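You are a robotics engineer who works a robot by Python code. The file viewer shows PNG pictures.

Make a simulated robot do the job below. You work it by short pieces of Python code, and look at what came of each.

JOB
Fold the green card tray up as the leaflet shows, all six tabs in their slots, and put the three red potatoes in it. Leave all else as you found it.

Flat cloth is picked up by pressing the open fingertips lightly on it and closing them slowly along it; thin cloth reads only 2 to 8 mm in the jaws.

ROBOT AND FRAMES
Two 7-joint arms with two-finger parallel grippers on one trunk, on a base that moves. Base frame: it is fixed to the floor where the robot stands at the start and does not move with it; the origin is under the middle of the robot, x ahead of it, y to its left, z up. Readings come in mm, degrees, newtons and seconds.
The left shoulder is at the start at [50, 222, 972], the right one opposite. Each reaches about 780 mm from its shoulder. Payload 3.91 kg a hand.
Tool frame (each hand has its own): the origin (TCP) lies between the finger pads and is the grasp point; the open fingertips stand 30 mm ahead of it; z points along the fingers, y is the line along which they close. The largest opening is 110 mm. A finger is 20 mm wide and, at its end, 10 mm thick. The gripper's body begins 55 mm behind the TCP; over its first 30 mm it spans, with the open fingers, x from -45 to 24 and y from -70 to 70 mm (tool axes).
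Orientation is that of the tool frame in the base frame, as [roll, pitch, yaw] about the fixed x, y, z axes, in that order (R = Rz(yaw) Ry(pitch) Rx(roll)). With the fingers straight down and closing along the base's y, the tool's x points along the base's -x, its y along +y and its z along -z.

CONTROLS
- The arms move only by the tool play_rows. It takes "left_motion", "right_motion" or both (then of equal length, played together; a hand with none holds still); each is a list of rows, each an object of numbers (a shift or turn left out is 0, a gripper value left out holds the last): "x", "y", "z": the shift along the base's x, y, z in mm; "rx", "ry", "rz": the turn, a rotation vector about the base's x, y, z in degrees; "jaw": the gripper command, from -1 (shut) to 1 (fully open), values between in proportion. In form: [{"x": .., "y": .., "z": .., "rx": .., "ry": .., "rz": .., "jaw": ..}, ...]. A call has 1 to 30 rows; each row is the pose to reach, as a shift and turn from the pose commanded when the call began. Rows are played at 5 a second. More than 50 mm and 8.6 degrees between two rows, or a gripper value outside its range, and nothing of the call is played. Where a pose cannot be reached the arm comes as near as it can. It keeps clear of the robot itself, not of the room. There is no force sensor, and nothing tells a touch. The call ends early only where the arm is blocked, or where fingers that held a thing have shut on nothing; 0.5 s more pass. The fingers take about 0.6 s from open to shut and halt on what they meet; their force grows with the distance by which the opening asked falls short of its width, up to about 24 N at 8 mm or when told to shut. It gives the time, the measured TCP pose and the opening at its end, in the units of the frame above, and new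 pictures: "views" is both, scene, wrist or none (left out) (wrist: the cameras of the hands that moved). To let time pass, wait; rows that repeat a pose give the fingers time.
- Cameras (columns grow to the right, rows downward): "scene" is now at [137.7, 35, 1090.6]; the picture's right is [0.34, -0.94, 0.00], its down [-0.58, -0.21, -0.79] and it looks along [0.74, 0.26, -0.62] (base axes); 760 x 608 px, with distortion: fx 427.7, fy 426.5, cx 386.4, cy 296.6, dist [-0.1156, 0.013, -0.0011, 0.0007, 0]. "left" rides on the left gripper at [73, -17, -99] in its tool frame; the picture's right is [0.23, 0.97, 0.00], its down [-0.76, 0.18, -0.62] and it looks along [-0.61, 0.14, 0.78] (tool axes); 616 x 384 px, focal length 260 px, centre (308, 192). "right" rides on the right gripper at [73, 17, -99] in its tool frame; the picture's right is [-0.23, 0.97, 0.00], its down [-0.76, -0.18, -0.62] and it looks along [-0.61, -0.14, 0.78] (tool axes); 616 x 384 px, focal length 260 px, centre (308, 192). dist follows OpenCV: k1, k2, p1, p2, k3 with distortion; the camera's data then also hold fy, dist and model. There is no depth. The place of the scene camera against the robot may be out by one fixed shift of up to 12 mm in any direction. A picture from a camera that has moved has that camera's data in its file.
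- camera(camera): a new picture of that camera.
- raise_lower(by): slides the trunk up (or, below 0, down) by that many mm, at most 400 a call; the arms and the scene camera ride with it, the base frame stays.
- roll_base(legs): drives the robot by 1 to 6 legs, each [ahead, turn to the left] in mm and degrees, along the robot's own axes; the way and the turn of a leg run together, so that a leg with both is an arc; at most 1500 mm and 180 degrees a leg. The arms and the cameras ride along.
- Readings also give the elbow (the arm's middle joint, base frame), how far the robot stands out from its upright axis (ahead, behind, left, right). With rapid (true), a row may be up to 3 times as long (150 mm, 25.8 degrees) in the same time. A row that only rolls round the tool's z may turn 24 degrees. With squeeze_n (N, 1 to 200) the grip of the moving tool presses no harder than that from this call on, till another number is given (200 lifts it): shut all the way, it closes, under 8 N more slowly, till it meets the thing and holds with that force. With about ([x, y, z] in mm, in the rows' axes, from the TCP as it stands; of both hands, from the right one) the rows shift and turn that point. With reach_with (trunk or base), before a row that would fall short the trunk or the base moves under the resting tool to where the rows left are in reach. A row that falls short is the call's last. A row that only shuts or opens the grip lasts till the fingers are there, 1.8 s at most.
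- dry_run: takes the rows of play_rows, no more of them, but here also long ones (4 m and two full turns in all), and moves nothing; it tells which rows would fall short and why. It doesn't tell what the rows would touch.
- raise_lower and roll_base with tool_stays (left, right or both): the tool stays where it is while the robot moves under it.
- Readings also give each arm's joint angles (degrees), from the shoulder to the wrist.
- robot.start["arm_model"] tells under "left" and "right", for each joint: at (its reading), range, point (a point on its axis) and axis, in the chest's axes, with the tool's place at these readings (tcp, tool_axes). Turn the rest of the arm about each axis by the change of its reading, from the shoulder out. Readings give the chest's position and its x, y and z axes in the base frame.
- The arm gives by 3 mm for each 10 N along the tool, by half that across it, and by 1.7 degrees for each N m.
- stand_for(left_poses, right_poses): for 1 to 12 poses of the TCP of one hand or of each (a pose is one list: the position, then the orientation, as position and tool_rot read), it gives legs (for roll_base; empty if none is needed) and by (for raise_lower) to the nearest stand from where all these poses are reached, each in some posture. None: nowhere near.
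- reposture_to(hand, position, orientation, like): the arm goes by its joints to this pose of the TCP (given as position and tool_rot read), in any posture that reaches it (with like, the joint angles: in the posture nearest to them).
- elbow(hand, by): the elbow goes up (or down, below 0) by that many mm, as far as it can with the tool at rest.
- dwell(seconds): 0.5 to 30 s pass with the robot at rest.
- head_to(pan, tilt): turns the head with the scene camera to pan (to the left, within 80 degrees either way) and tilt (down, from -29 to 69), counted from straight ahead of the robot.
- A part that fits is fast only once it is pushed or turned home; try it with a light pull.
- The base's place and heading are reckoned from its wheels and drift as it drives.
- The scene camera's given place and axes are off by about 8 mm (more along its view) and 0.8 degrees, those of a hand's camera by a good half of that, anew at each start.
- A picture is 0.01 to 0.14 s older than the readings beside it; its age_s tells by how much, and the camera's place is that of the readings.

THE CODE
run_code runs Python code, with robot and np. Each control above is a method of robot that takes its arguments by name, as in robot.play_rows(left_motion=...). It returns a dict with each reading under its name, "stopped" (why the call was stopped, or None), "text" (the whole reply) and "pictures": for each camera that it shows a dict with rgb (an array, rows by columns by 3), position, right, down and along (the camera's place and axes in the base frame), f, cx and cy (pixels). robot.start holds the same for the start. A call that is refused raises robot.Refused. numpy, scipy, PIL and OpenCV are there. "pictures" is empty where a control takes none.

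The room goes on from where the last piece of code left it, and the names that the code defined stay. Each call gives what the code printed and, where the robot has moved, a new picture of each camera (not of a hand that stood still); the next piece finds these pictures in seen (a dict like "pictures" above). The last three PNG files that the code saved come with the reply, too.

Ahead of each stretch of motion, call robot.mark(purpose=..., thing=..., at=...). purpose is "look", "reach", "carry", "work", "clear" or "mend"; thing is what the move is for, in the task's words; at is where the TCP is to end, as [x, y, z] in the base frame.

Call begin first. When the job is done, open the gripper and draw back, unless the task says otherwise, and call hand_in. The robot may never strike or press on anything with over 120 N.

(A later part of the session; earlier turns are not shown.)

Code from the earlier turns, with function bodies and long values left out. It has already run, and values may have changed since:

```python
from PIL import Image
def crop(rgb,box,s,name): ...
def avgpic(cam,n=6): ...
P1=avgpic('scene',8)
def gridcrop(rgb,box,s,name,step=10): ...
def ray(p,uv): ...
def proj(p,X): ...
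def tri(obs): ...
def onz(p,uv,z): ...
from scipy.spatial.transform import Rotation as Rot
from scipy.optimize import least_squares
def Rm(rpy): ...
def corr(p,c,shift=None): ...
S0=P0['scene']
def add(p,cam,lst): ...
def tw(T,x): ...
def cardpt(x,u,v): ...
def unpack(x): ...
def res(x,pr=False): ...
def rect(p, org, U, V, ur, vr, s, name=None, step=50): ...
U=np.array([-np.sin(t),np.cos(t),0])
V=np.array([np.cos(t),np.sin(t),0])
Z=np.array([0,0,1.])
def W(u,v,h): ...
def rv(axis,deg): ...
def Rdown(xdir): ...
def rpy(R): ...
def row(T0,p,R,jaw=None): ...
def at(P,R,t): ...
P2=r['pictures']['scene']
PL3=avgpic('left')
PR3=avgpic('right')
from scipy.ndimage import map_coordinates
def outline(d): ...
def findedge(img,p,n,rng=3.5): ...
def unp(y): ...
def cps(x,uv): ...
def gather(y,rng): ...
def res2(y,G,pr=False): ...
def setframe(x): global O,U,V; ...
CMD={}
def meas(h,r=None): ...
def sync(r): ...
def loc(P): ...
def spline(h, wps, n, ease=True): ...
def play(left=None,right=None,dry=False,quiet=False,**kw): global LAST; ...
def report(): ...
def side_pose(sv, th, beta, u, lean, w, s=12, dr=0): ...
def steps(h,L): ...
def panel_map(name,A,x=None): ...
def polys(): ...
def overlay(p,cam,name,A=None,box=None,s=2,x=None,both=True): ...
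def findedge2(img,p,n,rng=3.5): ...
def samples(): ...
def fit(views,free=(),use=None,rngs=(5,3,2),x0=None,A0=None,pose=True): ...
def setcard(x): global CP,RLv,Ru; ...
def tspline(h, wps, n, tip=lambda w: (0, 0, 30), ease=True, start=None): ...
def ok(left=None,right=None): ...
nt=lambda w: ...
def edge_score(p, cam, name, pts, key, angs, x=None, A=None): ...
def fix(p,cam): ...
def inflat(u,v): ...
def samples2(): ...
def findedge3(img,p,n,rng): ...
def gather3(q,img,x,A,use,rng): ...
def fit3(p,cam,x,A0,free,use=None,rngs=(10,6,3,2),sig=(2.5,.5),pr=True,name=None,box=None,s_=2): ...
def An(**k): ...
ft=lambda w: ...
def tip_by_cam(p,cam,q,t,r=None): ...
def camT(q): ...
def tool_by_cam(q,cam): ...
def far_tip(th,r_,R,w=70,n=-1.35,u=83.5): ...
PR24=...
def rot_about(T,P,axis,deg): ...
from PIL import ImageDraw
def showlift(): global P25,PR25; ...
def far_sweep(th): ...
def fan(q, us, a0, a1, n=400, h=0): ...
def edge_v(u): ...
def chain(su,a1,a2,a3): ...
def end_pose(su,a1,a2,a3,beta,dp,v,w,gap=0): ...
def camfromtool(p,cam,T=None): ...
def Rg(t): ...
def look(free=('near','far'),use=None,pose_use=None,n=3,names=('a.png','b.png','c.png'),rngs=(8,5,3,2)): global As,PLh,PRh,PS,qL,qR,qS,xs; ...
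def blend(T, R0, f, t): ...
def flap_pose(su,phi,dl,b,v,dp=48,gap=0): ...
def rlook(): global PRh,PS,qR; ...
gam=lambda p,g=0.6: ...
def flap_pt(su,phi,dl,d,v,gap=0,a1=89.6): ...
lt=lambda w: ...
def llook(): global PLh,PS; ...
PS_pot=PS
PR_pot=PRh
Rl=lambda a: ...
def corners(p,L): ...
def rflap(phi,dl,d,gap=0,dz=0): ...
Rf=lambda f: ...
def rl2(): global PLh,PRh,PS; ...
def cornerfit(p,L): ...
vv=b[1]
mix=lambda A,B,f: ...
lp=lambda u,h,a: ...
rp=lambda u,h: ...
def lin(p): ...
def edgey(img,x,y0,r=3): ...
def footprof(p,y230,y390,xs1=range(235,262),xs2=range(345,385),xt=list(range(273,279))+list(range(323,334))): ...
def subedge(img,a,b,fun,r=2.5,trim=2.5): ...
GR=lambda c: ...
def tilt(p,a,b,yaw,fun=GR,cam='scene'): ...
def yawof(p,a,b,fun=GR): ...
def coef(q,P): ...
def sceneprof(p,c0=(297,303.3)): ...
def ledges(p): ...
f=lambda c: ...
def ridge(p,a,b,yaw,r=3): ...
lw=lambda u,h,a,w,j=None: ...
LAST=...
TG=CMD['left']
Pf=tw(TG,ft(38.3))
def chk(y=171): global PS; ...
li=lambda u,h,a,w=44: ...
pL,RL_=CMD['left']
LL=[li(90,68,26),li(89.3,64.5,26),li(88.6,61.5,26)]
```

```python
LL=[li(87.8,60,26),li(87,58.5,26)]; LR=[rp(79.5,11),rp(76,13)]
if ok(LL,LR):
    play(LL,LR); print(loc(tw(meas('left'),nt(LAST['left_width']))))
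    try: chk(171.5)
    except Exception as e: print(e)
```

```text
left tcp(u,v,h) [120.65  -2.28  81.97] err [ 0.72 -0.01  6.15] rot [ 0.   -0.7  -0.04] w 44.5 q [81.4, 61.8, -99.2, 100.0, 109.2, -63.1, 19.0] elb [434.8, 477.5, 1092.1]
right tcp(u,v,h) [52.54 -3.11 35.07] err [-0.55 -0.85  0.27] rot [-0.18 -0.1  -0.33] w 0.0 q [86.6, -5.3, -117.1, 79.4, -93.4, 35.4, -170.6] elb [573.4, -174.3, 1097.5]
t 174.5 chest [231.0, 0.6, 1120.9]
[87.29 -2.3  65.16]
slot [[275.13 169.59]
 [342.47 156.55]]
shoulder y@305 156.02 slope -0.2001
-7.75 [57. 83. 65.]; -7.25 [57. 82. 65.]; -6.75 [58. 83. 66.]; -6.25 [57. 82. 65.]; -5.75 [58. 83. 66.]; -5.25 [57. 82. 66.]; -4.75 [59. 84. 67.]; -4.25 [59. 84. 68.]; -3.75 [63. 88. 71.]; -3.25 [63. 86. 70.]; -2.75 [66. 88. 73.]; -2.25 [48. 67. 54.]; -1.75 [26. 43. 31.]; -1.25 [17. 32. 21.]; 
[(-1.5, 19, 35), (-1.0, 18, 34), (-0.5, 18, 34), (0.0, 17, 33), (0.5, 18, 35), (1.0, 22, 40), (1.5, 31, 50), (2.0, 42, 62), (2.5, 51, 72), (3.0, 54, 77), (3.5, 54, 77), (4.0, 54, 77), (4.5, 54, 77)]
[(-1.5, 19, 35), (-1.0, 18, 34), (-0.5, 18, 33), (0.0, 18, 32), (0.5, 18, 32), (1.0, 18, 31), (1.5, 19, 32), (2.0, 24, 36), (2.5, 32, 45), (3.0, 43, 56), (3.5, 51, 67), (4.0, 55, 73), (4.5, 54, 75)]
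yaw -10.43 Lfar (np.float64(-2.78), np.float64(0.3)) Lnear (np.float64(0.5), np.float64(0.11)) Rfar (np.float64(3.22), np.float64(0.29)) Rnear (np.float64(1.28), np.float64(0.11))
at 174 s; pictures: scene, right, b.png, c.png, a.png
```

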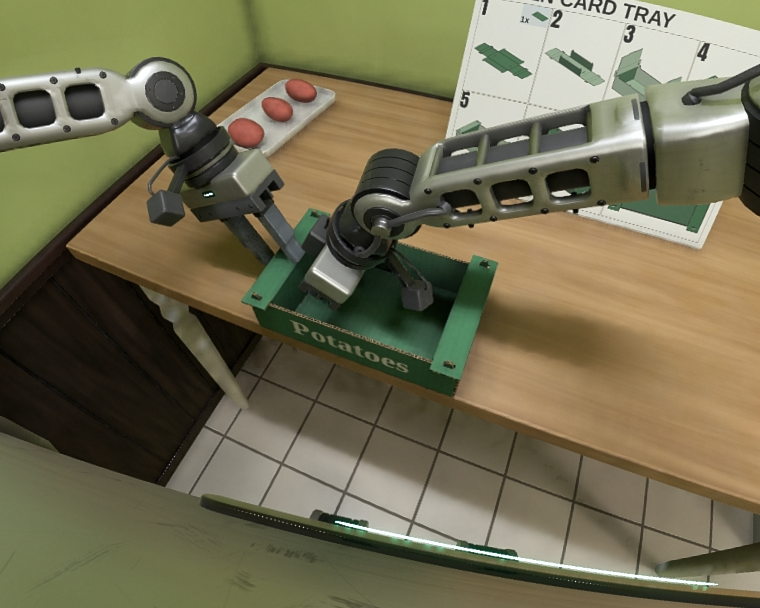

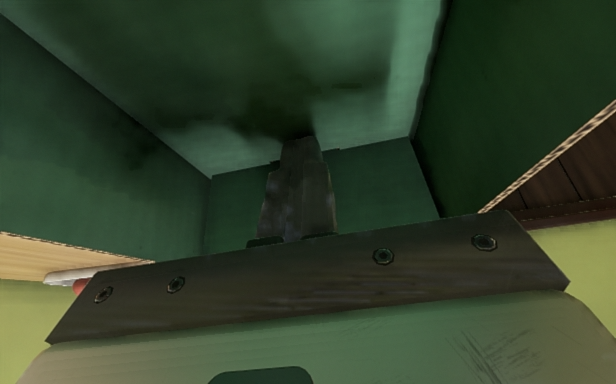

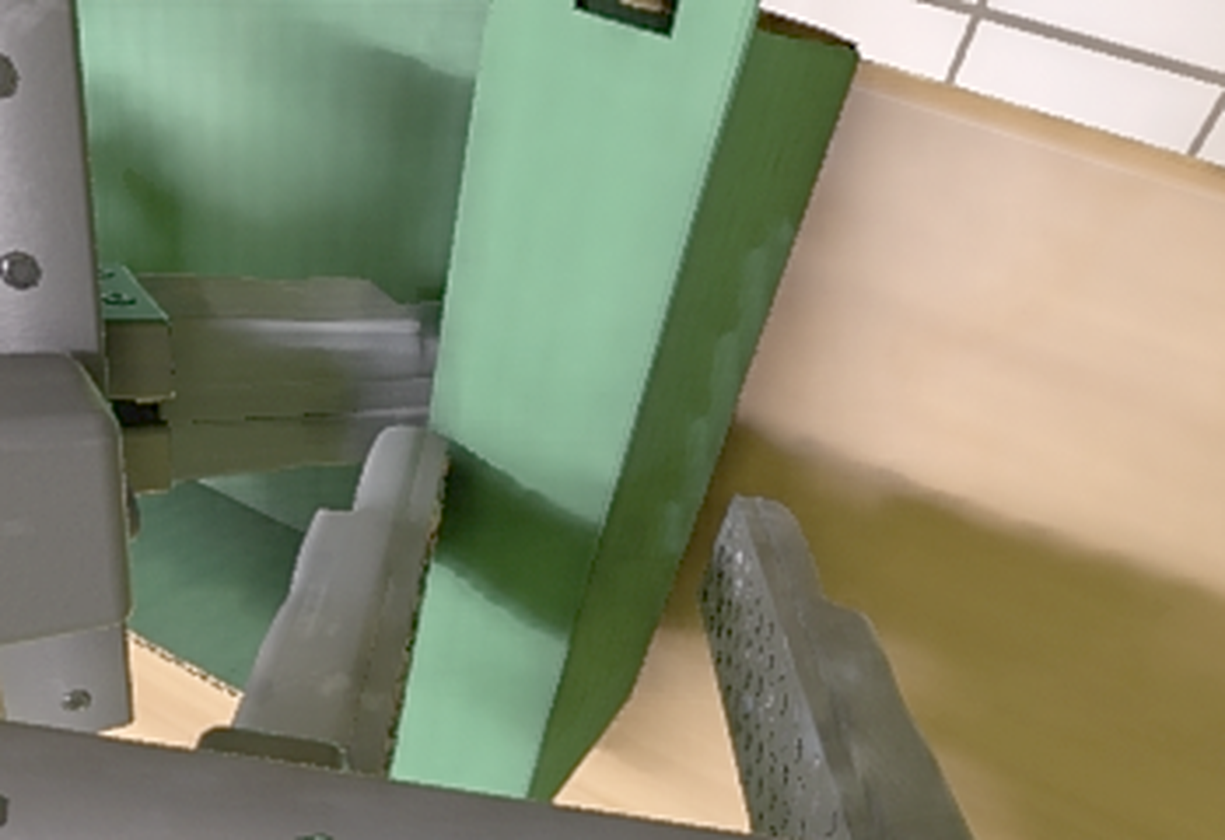

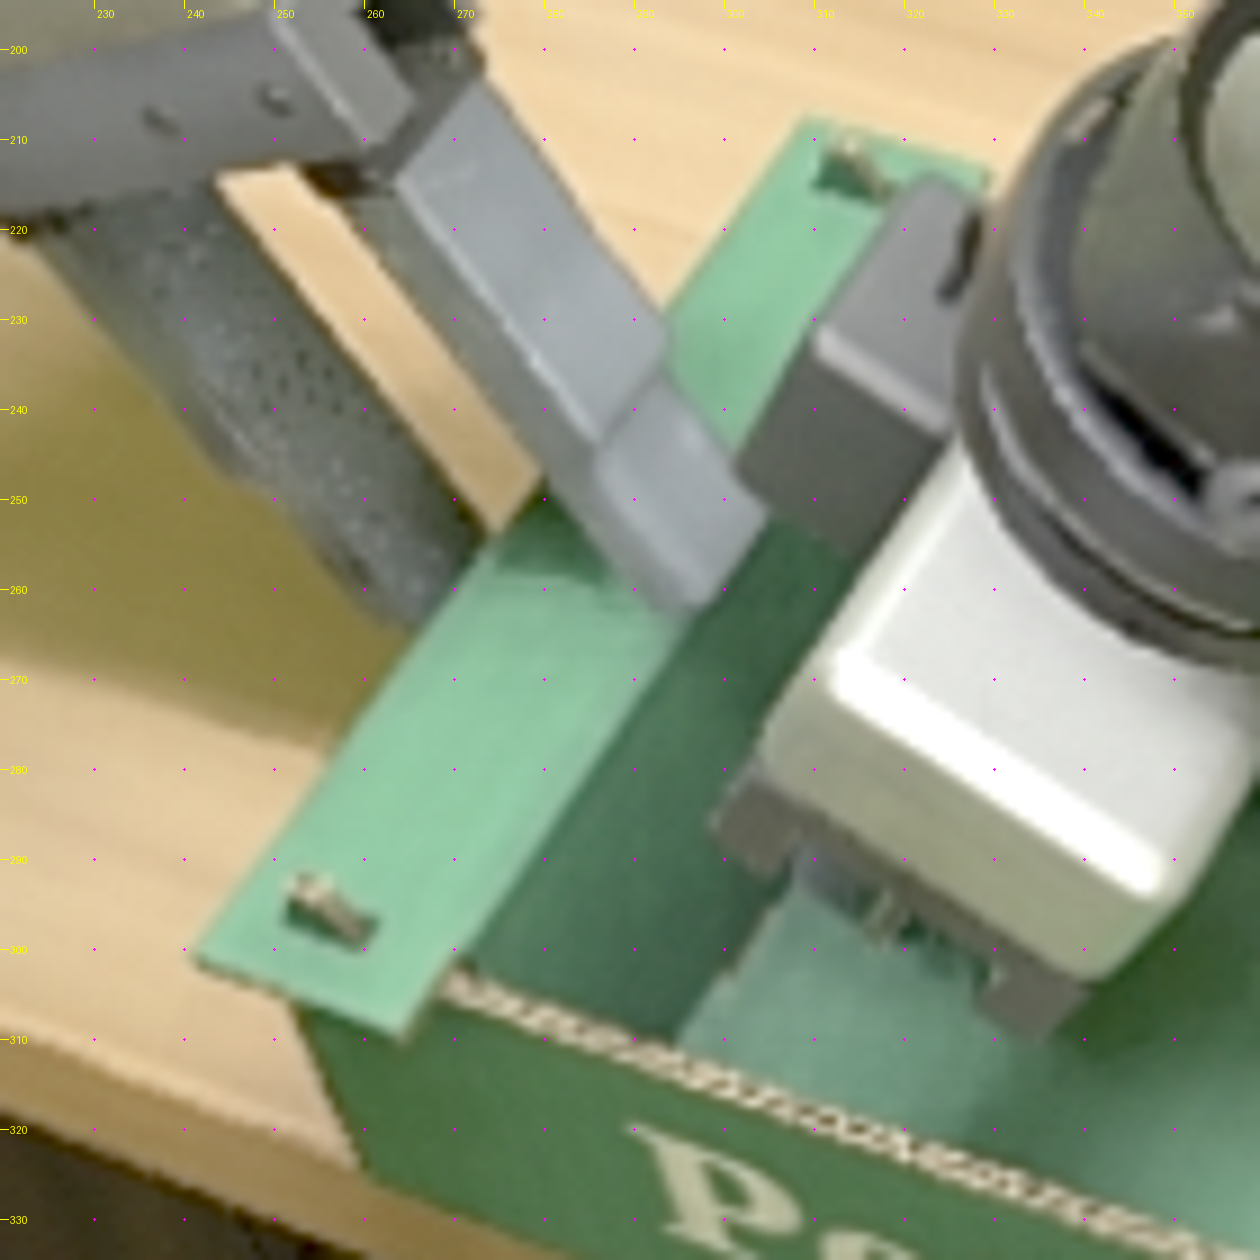

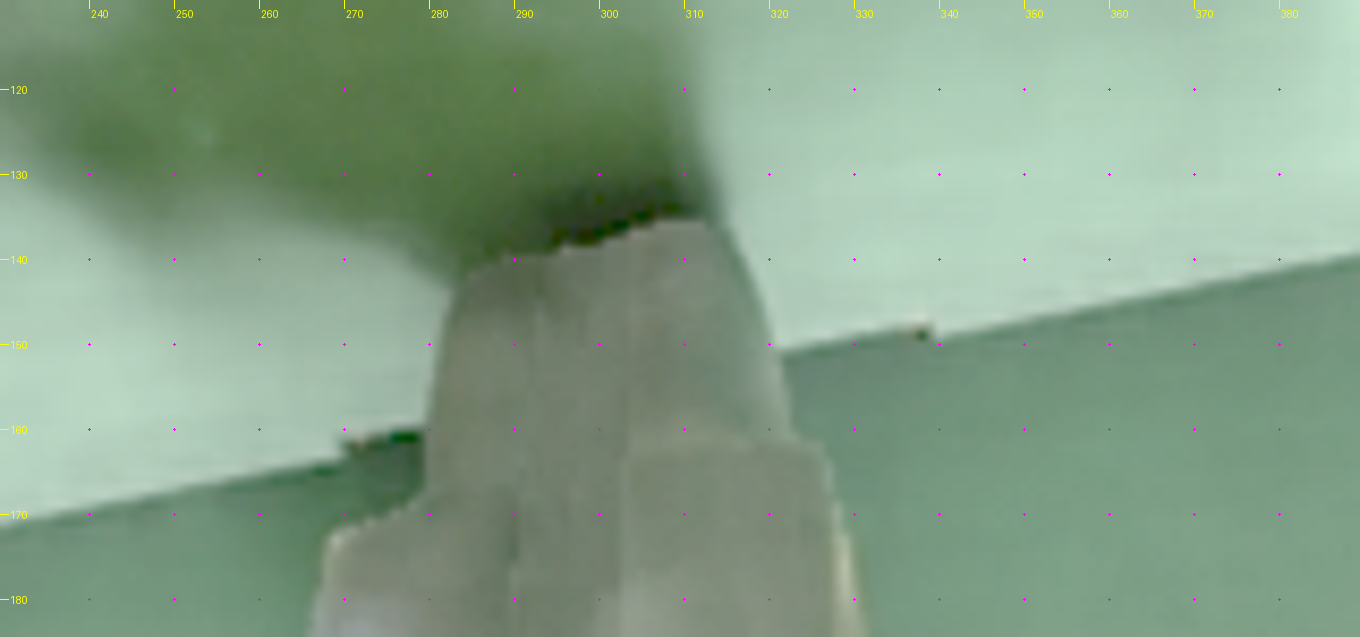

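```python
print(LAST['text'])
import cv2
def blobs(p,minA=40):
    I=p['rgb'].astype(float); m=((I[...,0]>1.75*I[...,1])&(I[...,0]>45)&(I[...,1]<1.35*I[...,2]+4)).astype(np.uint8)
    m=cv2.morphologyEx(m,cv2.MORPH_CLOSE,np.ones((3,3),np.uint8)); m=cv2.morphologyEx(m,cv2.MORPH_OPEN,np.ones((3,3),np.uint8))
    cs,_=cv2.findContours(m,cv2.RETR_EXTERNAL,cv2.CHAIN_APPROX_NONE); return [c[:,0].astype(float) for c in cs if cv2.contourArea(c)>minA]
VW=[('PS_pot','scene'),('S0','scene'),('P2','scene'),('PL3','left'),('PR3','right'),('PR24','right'),('PR27','right'),('PR_pot','right'),('PL','left')]
P0=np.array([[931,404,785],[1016,377,785],[1089,354,785.]])
ims=[]
for k,cam in VW:
    p=globals()[k]; q=fix(p,cam); uv=proj(q,P0); c=uv.mean(0); b=(int(c[0]-80),int(c[1]-80),int(c[0]+80),int(c[1]+80))
    im=Image.fromarray(p['rgb']).crop(b).resize((480,480),Image.BICUBIC); d=ImageDraw.Draw(im); d.text((4,4),k,fill=(255,255,0))
    for x,y in uv: d.ellipse([(x-b[0])*3-2,(y-b[1])*3-2,(x-b[0])*3+2,(y-b[1])*3+2],fill=(0,0,255))
    for cc in blobs(p):
        for x,y in cc: d.point(((x-b[0]+.5)*3,(y-b[1]+.5)*3),fill=(0,255,255))
    ims.append(np.array(im))
Image.fromarray(np.vstack([np.hstack(ims[i:i+3]) for i in (0,3,6)])).save('m.png')
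```

```text
time: 174.5
left_position: [645.9, 232.2, 845.1]
left_tool_rot: [-153.3, 0.0, 169.4]
left_width: 44.5
left_joint angles: [81.4, 61.8, -99.2, 100.0, 109.2, -63.1, 19.0]
left_elbow: [434.8, 477.5, 1092.1]
right_position: [632.6, 165.4, 798.2]
right_tool_rot: [-179.8, 27.9, -100.8]
right_width: 0.0
right_joint angles: [86.6, -5.3, -117.1, 79.4, -93.4, 35.4, -170.6]
right_elbow: [573.4, -174.3, 1097.5]
left joints allow a turn about the tool's z of: [190.0, -160.0]
right joints allow a turn about the tool's z of: [360.0, 0.0]
trunk travel left (down, up): [-363.0, 119.0]
robot x, y, heading: [230.6, 2.6, 0.2]
stands out: [480.0, 293.0, 540.0, 293.0]
chest position: [231.0, 0.6, 1120.9]
chest axes: [[1.0, 0.0012, 0.001], [-0.0012, 1.0, 0.0003], [-0.001, -0.0003, 1.0]]
head pan, tilt: [11.9, 54.9]
at 174 s; pictures: m.png
```

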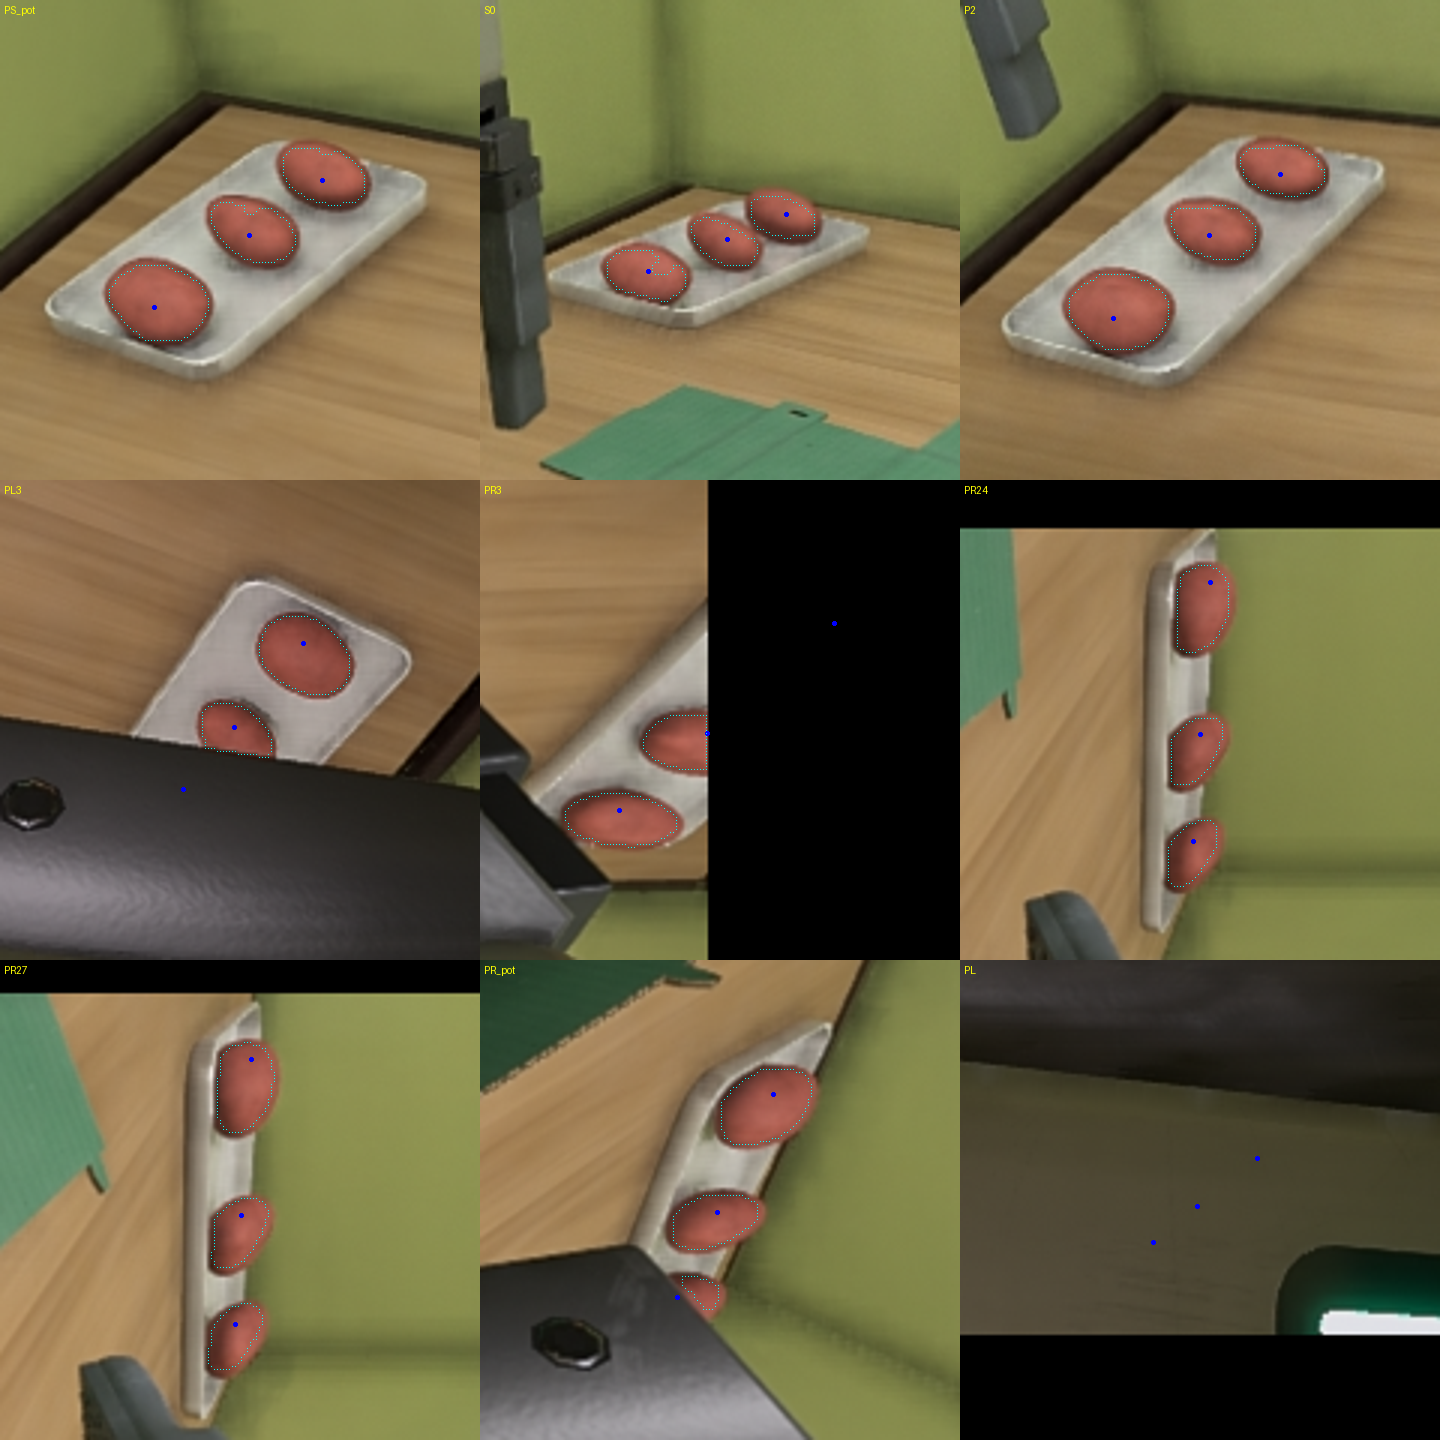

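```python
def outline(p,c,rmax=40):
    I=p['rgb'].astype(float); S=(I[...,0]-1.0*I[...,1]-1.0*np.clip(I[...,1]-I[...,2],0,None)*1.2)/(I[...,0]+10); pts=[]
    for a in np.radians(np.arange(0,360,10)):
        d=np.array([np.cos(a),np.sin(a)]); r=np.arange(2,rmax,0.2); P=c+r[:,None]*d
        okk=(P[:,0]>1)&(P[:,1]>1)&(P[:,0]<I.shape[1]-2)&(P[:,1]<I.shape[0]-2); P=P[okk]
        if len(P)<10: continue
        s=map_coordinates(S,[P[:,1],P[:,0]],order=1); i=np.argmax(s<0.17)
        if i==0: continue
        j=min(i+12,len(P)-1)
        if I[int(P[j,1]),int(P[j,0])].max()<50: continue
        pts.append(P[i])
    return np.array(pts)
def fitpot(P,views,x0=None,rmax=40):
    G=[]
    for p,cam,wt in views:
        q=fix(p,cam); c=proj(q,P[None])[0]
        if not(3<c[0]<p['rgb'].shape[1]-3 and 3<c[1]<p['rgb'].shape[0]-3): continue
        o=outline(p,c,rmax)
        if len(o)>8: G.append((np.array(q['position']),np.array([ray(q,x)[1] for x in o]),wt))
    def rs(x):
        M=np.diag(1/x[3:6])@rv(Z,x[6]).T; r=[]
        for o,D,wt in G:
            a=M@(x[:3]-o); d=D@M.T; d/=np.linalg.norm(d,axis=1)[:,None]; r.append((np.linalg.norm(a-(d@a)[:,None]*d,axis=1)-1)*22*wt)
        return np.r_[np.concatenate(r),(x[2]-x[5]-764)/1.0]
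    s=least_squares(rs,np.r_[P,30,22,20,70] if x0 is None else x0,loss='soft_l1'); print(s.x.round(1),'views',len(G),'med',np.median(np.abs(s.fun)).round(2)); return s.x
VV=[(PS_pot,'scene',1),(P2,'scene',.7),(PL3,'left',1),(PR3,'right',.5),(PR24,'right',.4),(PR_pot,'right',.6)]
POT=[fitpot(P+[8,-6,0],VV) for P in P0]
q=fix(PS_pot,'scene')
print('dish',[onz(q,uv,775).round() for uv in [(207,135),(260,156),(337,92),(288,78)]])
print('leaflet',[onz(q,uv,760.3).round() for uv in [(437,179)]], 'table corners',[onz(q,uv,760.3).round() for uv in [(67,245),(265,66),(760,500)]])
print(robot.start['text'][:1500])
Image.fromarray(np.hstack([P1['rgb'],S0['rgb']])).save('a.png')
```

```text
[945.3 409.1 780.3  40.5  28.   17.8  51.5] views 5 med 0.51
[1028.5  380.5  781.    38.4   23.    17.7   54.8] views 6 med 0.65
[1102.5  359.8  781.9   39.8   22.9   17.6   60.3] views 4 med 0.29
dish [array([934., 483., 775.]), array([889., 359., 775.]), array([1119.,  288.,  775.]), array([1160.,  408.,  775.])]
leaflet [array([903.,  59., 760.])] table corners [array([651., 595., 760.]), array([1237.,  495.,  760.]), array([ 470., -351.,  760.])]
time: 0.0
left_position: [467.8, 307.0, 931.5]
left_tool_rot: [180.0, -0.1, -180.0]
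left_width: 110.1
left_joint angles: [95.4, 52.0, -69.2, 87.4, 92.5, -115.2, 36.6]
left_elbow: [246.3, 444.5, 1000.6]
right_position: [375.7, -150.2, 897.1]
right_tool_rot: [179.8, 0.1, -179.9]
right_width: 110.1
right_joint angles: [85.3, 39.2, -60.9, 114.2, -82.3, 115.2, -104.2]
right_elbow: [292.7, -391.9, 960.5]
trunk travel left (down, up): [-214.0, 268.0]
robot x, y, heading: [-2.0, 3.5, -0.0]
stands out: [515.0, 293.0, 514.0, 466.0]
chest position: [0.3, -0.2, 971.8]
chest axes: [[1.0, 0.0, 0.0], [0.0, 1.0, 0.0], [0.0, 0.0, 1.0]]
head pan, tilt: [19.7, 38.2]
at 174 s; pictures: a.png
```

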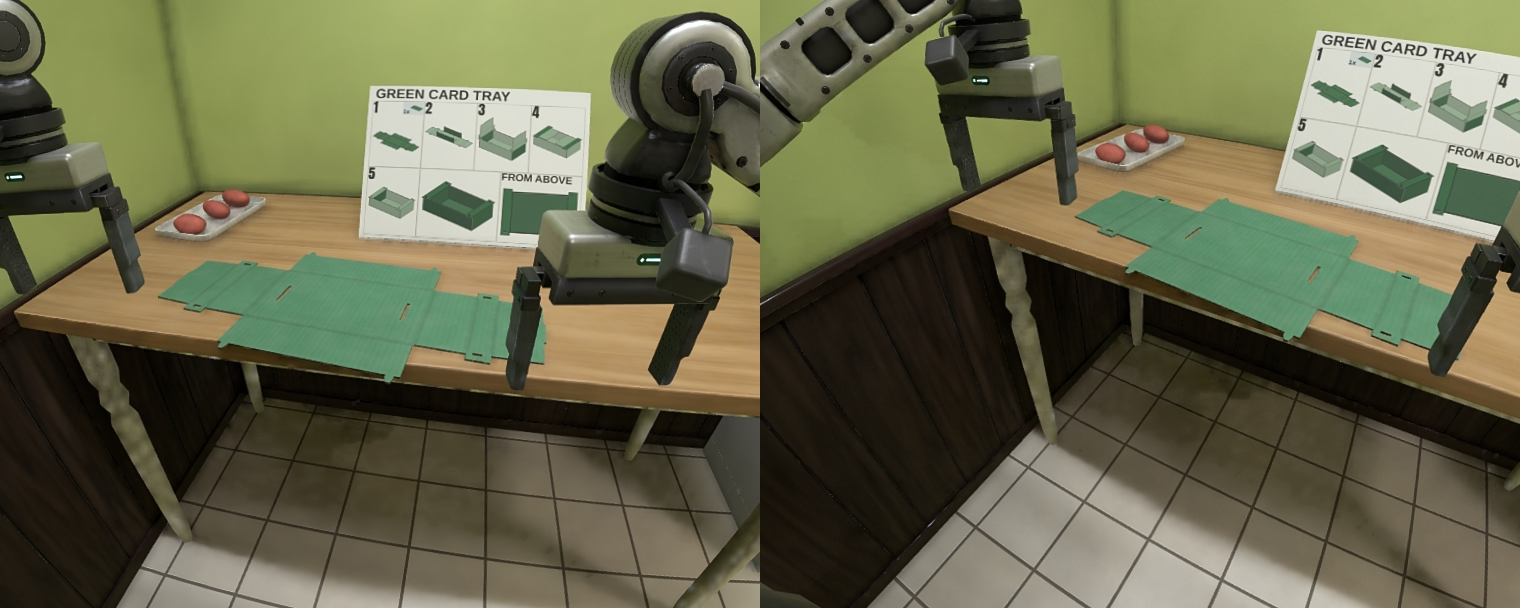

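```python
from PIL import Image
ps=avgpic('scene',4); pl=avgpic('left',4); pr=avgpic('right',4)
Image.fromarray(ps['rgb']).resize((1520,1216),Image.LANCZOS).save('s.png')
Image.fromarray(pl['rgb']).resize((1232,768),Image.LANCZOS).save('l.png')
Image.fromarray(pr['rgb']).resize((1232,768),Image.LANCZOS).save('r.png')
report()
```

```text
left tcp(u,v,h) [120.65  -2.28  81.97] err [ 0.72 -0.01  6.15] rot [ 0.   -0.7  -0.04] w 44.5 q [81.4, 61.8, -99.2, 100.0, 109.2, -63.1, 19.0] elb [434.8, 477.5, 1092.1]
right tcp(u,v,h) [52.54 -3.11 35.07] err [-0.55 -0.85  0.27] rot [-0.18 -0.1  -0.33] w 0.0 q [86.6, -5.3, -117.1, 79.4, -93.4, 35.4, -170.6] elb [573.4, -174.3, 1097.5]
t 174.5 chest [231.0, 0.6, 1120.9]
at 174 s; pictures: s.png, l.png, r.png
```

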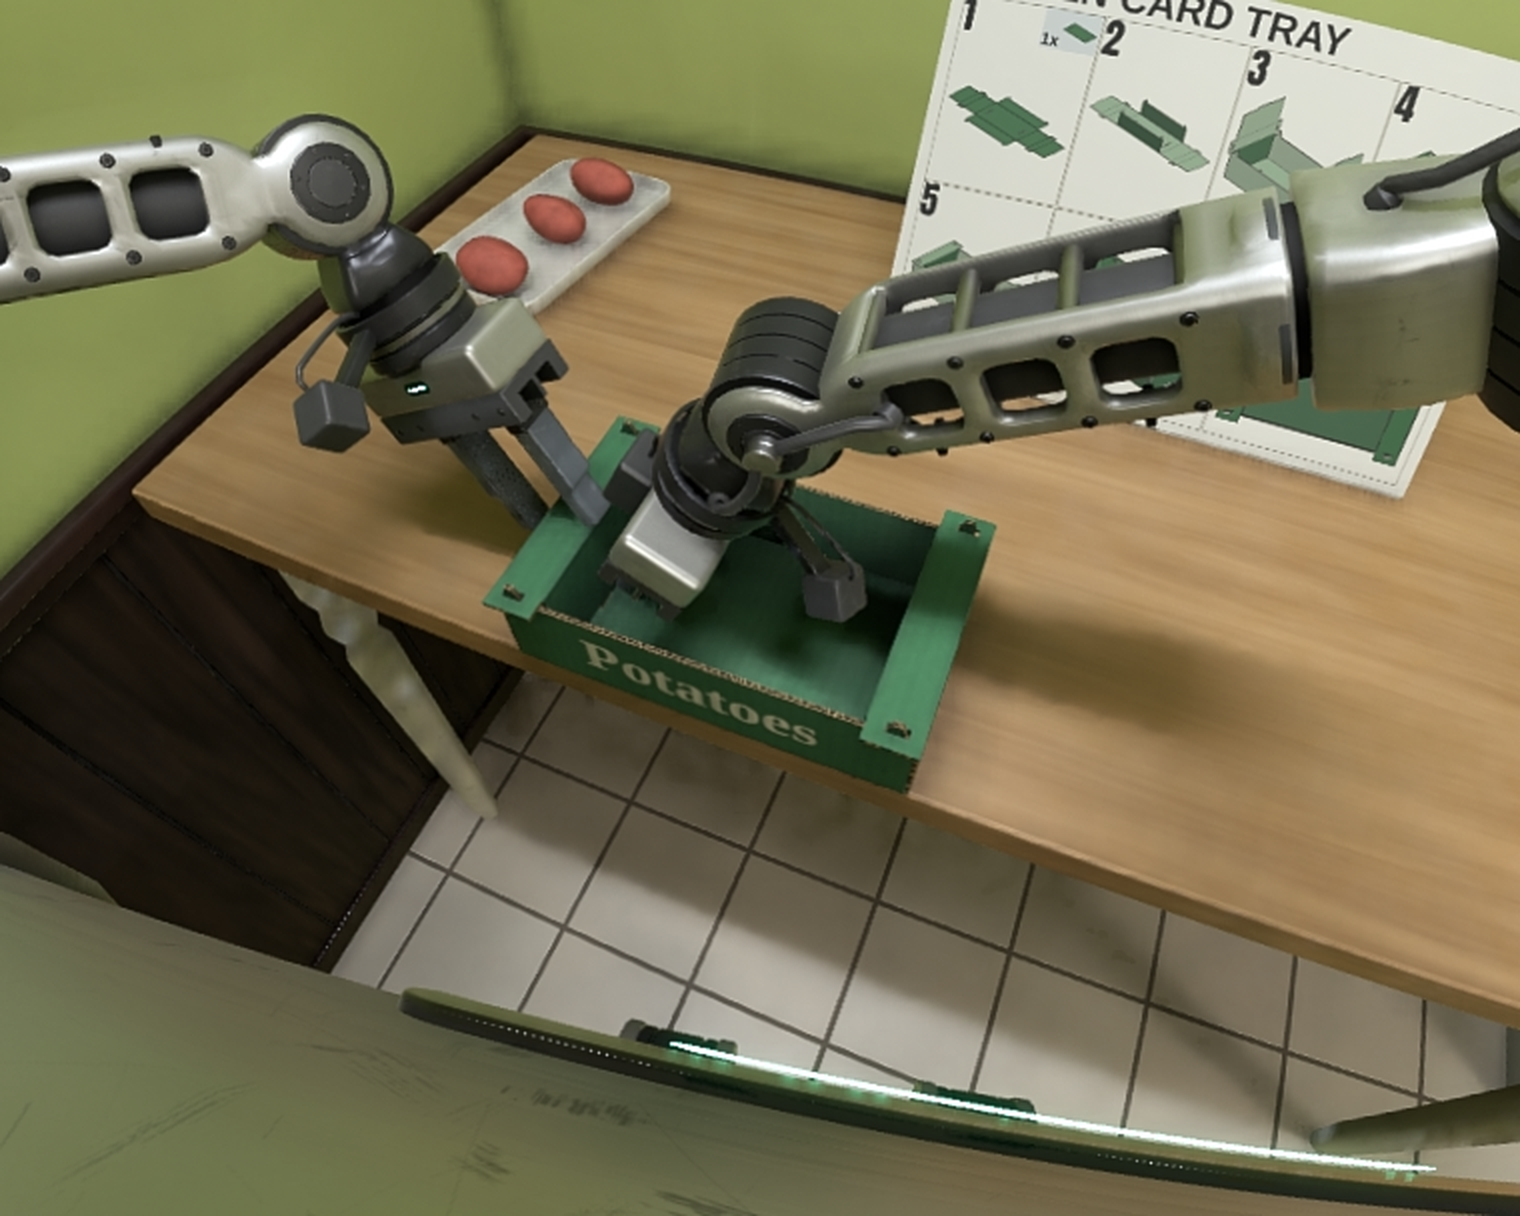

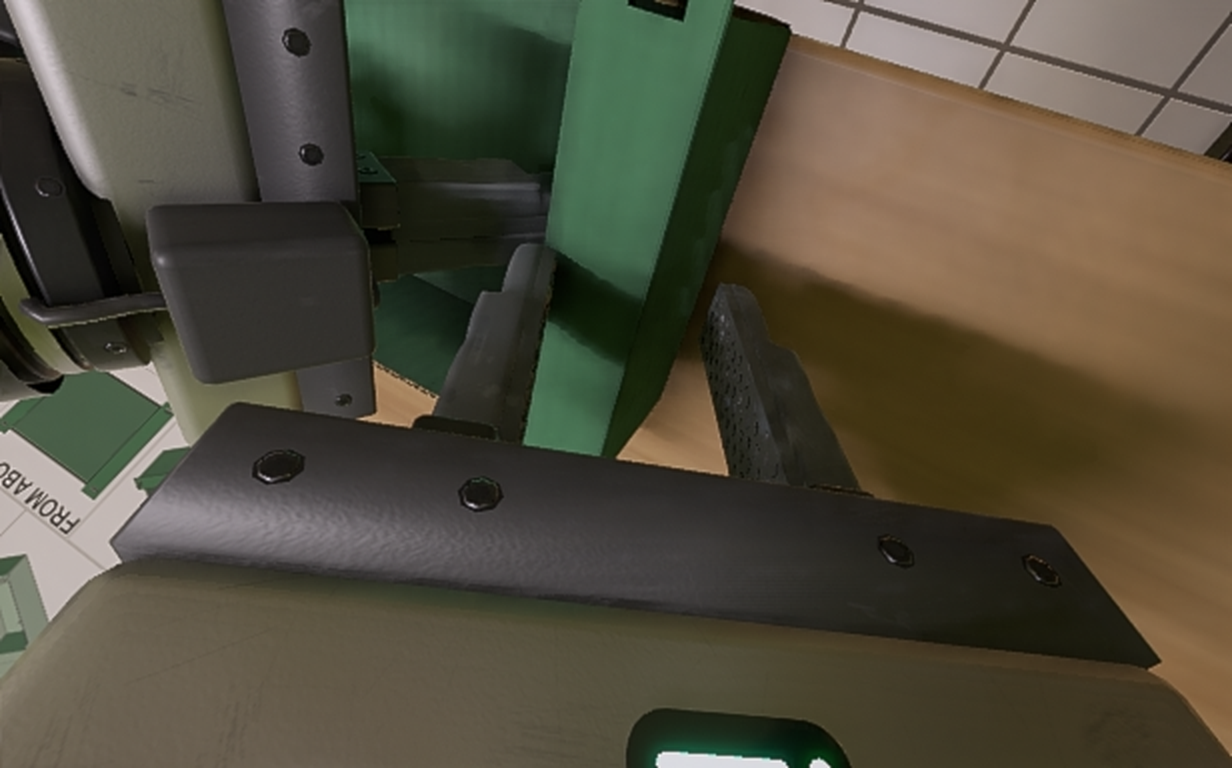

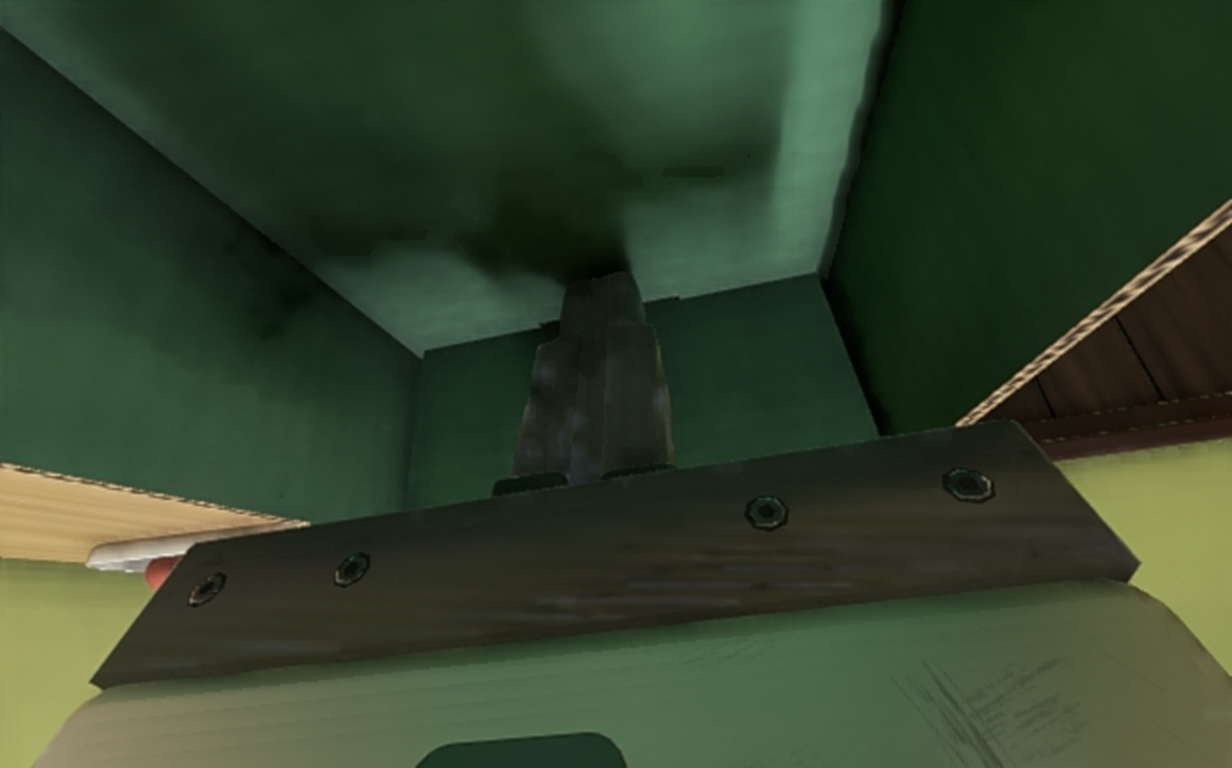

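```python
q=fix(ps,'scene'); print(q['position'])
for uv in [(205,495),(400,530),(600,565),(750,590),(315,510),(460,541)]:
    print(uv,[onz(q,uv,z).round(0).tolist() for z in (1150,1100,900,760,300)])
print(LAST['text'])
print(robot.start['arm_model']['left'])
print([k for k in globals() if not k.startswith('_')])
```

```text
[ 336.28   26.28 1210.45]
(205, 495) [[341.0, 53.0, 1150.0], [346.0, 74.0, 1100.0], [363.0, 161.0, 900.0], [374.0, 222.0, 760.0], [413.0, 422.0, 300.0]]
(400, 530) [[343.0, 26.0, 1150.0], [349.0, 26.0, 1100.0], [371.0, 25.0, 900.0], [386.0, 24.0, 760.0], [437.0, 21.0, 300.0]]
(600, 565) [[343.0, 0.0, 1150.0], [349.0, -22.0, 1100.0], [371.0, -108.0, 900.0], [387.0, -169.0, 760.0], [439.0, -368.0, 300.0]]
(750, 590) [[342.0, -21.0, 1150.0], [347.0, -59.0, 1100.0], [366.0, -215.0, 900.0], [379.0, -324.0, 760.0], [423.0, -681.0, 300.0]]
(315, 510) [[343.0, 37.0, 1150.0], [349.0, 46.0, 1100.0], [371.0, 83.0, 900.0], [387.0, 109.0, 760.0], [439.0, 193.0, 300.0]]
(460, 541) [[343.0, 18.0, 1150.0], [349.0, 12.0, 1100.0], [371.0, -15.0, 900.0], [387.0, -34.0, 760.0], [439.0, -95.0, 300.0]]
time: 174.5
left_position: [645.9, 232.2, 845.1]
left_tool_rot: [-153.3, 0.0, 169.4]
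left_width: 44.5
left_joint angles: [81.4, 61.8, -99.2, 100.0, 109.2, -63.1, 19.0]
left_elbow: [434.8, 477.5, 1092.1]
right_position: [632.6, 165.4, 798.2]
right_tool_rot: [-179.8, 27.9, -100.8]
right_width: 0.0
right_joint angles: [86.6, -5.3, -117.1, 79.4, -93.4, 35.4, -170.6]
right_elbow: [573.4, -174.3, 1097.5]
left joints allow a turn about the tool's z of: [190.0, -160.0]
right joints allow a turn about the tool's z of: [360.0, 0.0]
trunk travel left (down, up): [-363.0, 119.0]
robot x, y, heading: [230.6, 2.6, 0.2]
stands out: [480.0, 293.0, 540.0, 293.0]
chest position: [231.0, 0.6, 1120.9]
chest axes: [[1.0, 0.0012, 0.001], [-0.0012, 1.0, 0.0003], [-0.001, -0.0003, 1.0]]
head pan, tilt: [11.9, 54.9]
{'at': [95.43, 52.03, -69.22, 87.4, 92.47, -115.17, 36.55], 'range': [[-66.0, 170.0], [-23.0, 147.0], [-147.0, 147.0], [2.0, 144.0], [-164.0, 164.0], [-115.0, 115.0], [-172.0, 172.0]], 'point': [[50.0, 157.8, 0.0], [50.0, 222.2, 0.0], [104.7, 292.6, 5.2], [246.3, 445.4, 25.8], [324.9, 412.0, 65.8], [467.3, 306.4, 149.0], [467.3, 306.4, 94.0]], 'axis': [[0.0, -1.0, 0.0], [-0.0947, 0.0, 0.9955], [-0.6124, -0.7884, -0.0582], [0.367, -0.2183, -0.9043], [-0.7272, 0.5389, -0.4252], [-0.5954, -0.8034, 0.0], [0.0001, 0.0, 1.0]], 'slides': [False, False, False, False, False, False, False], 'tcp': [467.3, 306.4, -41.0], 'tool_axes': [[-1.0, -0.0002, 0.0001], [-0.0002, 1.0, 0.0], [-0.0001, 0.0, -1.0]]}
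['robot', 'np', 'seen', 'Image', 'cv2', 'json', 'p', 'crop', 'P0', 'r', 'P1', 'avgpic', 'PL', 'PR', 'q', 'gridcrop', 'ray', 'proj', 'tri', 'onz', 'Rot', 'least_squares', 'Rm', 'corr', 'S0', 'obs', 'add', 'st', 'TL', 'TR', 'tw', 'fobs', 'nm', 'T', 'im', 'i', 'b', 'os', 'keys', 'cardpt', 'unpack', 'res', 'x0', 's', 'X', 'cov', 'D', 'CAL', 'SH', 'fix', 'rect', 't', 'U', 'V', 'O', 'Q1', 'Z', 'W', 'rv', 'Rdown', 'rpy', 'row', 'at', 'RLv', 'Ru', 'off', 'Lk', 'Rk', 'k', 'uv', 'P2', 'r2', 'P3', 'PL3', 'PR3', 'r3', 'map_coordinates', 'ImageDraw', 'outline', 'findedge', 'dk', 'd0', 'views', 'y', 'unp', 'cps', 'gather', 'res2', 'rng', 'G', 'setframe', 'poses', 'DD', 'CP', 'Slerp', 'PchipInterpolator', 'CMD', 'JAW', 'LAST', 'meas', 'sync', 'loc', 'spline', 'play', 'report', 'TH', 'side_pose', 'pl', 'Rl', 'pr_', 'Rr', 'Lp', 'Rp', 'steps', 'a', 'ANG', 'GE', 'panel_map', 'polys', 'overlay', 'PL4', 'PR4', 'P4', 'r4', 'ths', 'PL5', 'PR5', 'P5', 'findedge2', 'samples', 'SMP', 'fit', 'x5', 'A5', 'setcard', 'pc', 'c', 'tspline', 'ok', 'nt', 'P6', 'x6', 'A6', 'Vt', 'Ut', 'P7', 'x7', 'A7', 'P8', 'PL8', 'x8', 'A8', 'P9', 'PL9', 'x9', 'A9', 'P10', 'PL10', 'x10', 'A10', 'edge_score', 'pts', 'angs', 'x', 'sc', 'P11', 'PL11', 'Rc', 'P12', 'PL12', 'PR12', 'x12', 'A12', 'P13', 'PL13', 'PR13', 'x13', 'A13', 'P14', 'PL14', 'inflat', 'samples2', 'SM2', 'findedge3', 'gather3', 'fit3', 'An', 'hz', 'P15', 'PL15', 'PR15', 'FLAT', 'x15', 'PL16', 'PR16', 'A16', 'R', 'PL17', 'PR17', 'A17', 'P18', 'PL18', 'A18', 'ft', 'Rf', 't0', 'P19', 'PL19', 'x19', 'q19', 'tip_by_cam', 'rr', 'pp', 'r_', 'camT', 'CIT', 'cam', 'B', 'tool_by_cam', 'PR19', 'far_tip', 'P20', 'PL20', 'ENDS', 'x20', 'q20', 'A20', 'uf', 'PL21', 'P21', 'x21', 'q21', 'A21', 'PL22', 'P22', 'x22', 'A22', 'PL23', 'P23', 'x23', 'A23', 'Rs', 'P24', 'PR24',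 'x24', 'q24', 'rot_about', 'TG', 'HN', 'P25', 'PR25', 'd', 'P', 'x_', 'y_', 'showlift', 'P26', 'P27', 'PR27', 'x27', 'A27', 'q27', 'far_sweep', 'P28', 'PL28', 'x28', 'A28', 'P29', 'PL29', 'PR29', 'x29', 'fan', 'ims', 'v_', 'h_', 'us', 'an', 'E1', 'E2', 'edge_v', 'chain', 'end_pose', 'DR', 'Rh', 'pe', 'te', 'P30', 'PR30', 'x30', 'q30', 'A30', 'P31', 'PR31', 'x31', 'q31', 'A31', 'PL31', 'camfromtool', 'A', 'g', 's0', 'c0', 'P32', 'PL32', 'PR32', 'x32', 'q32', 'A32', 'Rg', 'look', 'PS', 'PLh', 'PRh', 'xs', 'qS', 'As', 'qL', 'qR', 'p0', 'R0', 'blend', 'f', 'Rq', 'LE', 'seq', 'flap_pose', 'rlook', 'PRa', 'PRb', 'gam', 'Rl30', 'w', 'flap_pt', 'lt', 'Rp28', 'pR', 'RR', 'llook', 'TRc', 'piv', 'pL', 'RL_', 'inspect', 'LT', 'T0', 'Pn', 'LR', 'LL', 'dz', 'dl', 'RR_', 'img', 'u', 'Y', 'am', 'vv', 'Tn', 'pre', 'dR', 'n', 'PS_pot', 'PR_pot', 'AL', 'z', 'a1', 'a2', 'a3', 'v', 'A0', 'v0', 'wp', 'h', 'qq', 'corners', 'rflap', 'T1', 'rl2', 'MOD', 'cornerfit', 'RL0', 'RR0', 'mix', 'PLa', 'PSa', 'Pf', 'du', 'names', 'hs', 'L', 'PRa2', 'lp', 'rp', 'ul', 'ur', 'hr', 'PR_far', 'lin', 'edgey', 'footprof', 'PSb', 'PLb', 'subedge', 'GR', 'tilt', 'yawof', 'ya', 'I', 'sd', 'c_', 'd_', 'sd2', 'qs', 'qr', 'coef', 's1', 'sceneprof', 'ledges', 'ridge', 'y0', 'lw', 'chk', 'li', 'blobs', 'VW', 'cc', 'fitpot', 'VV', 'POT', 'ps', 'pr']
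at 174 s; pictures: none, as the robot has not moved
```

```python
for nm in ('P0','P1','P2','P3','PS_pot'):
    p=globals()[nm]
    if isinstance(p,dict) and 'along' in p: print(nm,np.round(p['position']),np.round(p['along'],2))
ims=[globals()[n]['rgb'] for n in ('P0','P1','P2','P3')]
Image.fromarray(np.vstack([np.hstack(ims[:2]),np.hstack(ims[2:])])).save('old.png')
Image.fromarray(np.hstack([robot.start['pictures'][c]['rgb'] for c in ('left','right')])).save('old2.png')
AM=robot.start['arm_model']
def fk(h,q):
    m=AM[h]; R=np.eye(3); t=np.zeros(3); pts=[]
    for i in range(7):
        p=np.array(m['point'][i]); a=np.array(m['axis'][i]); a=a/np.linalg.norm(a)
        pts.append(R@p+t)
        Ri=Rot.from_rotvec(a*np.radians(q[i]-m['at'][i])).as_matrix(); t=R@(p-Ri@p)+t; R=R@Ri
    return R@np.array(m['tcp'])+t, R@np.array(m['tool_axes']).T, pts
for h in ('left','right'):
    p,R,pts=fk(h,LAST[h+'_joint angles']); print(p+LAST['chest position'],LAST[h+'_position'],pts[3]+LAST['chest position'],np.degrees(Rot.from_matrix(R@meas(h)[1].T).magnitude()))
```

```text
P1 [ 149.   -0. 1102.] [ 0.85 -0.   -0.53]
P2 [ 380.    1. 1251.] [ 0.85  0.   -0.53]
P3 [ 354.   19. 1212.] [ 0.56  0.12 -0.82]
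PS_pot [ 354.   18. 1212.] [ 0.56  0.12 -0.82]
Traceback (most recent call last):
  File "code131", line 5, in <module>
    ims=[globals()[n]['rgb'] for n in ('P0','P1','P2','P3')]
         ~~~~~~~~~~~~^^^^^^^
IndexError: only integers, slices (`:`), ellipsis (`...`), numpy.newaxis (`None`) and integer or boolean arrays are valid indices
at 174 s; pictures: none, as the robot has not moved
```

```python
ims=[robot.start['pictures']['scene']['rgb']]+[globals()[n]['rgb'] for n in ('P1','P2','P3')]
Image.fromarray(np.vstack([np.hstack(ims[:2]),np.hstack(ims[2:])])).save('old.png')
Image.fromarray(np.hstack([robot.start['pictures'][c]['rgb'] for c in ('left','right')])).save('old2.png')
AM=robot.start['arm_model']
def fk(h,q):
    m=AM[h]; R=np.eye(3); t=np.zeros(3); pts=[]
    for i in range(7):
        p=np.array(m['point'][i]); a=np.array(m['axis'][i]); a=a/np.linalg.norm(a)
        pts.append(R@p+t)
        Ri=Rot.from_rotvec(a*np.radians(q[i]-m['at'][i])).as_matrix(); t=R@(p-Ri@p)+t; R=R@Ri
    return R@np.array(m['tcp'])+t, R@np.array(m['tool_axes']).T, pts
for h in ('left','right'):
    p,R,pts=fk(h,LAST[h+'_joint angles']); print(p+LAST['chest position'],LAST[h+'_position'],pts[3]+LAST['chest position'],np.degrees(Rot.from_matrix(R@meas(h)[1].T).magnitude()))
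print(robot.start['text'])
```

```text
[646.85 230.68 844.08] [645.9, 232.2, 845.1] [ 436.79  475.84 1094.12] 0.22884985469304842
[633.38 165.14 796.32] [632.6, 165.4, 798.2] [ 574.66 -176.42 1094.37] 0.12094049119652925
time: 0.0
left_position: [467.8, 307.0, 931.5]
left_tool_rot: [180.0, -0.1, -180.0]
left_width: 110.1
left_joint angles: [95.4, 52.0, -69.2, 87.4, 92.5, -115.2, 36.6]
left_elbow: [246.3, 444.5, 1000.6]
right_position: [375.7, -150.2, 897.1]
right_tool_rot: [179.8, 0.1, -179.9]
right_width: 110.1
right_joint angles: [85.3, 39.2, -60.9, 114.2, -82.3, 115.2, -104.2]
right_elbow: [292.7, -391.9, 960.5]
trunk travel left (down, up): [-214.0, 268.0]
robot x, y, heading: [-2.0, 3.5, -0.0]
stands out: [515.0, 293.0, 514.0, 466.0]
chest position: [0.3, -0.2, 971.8]
chest axes: [[1.0, 0.0, 0.0], [0.0, 1.0, 0.0], [0.0, 0.0, 1.0]]
head pan, tilt: [19.7, 38.2]
at 174 s; pictures: old.png, old2.png
```

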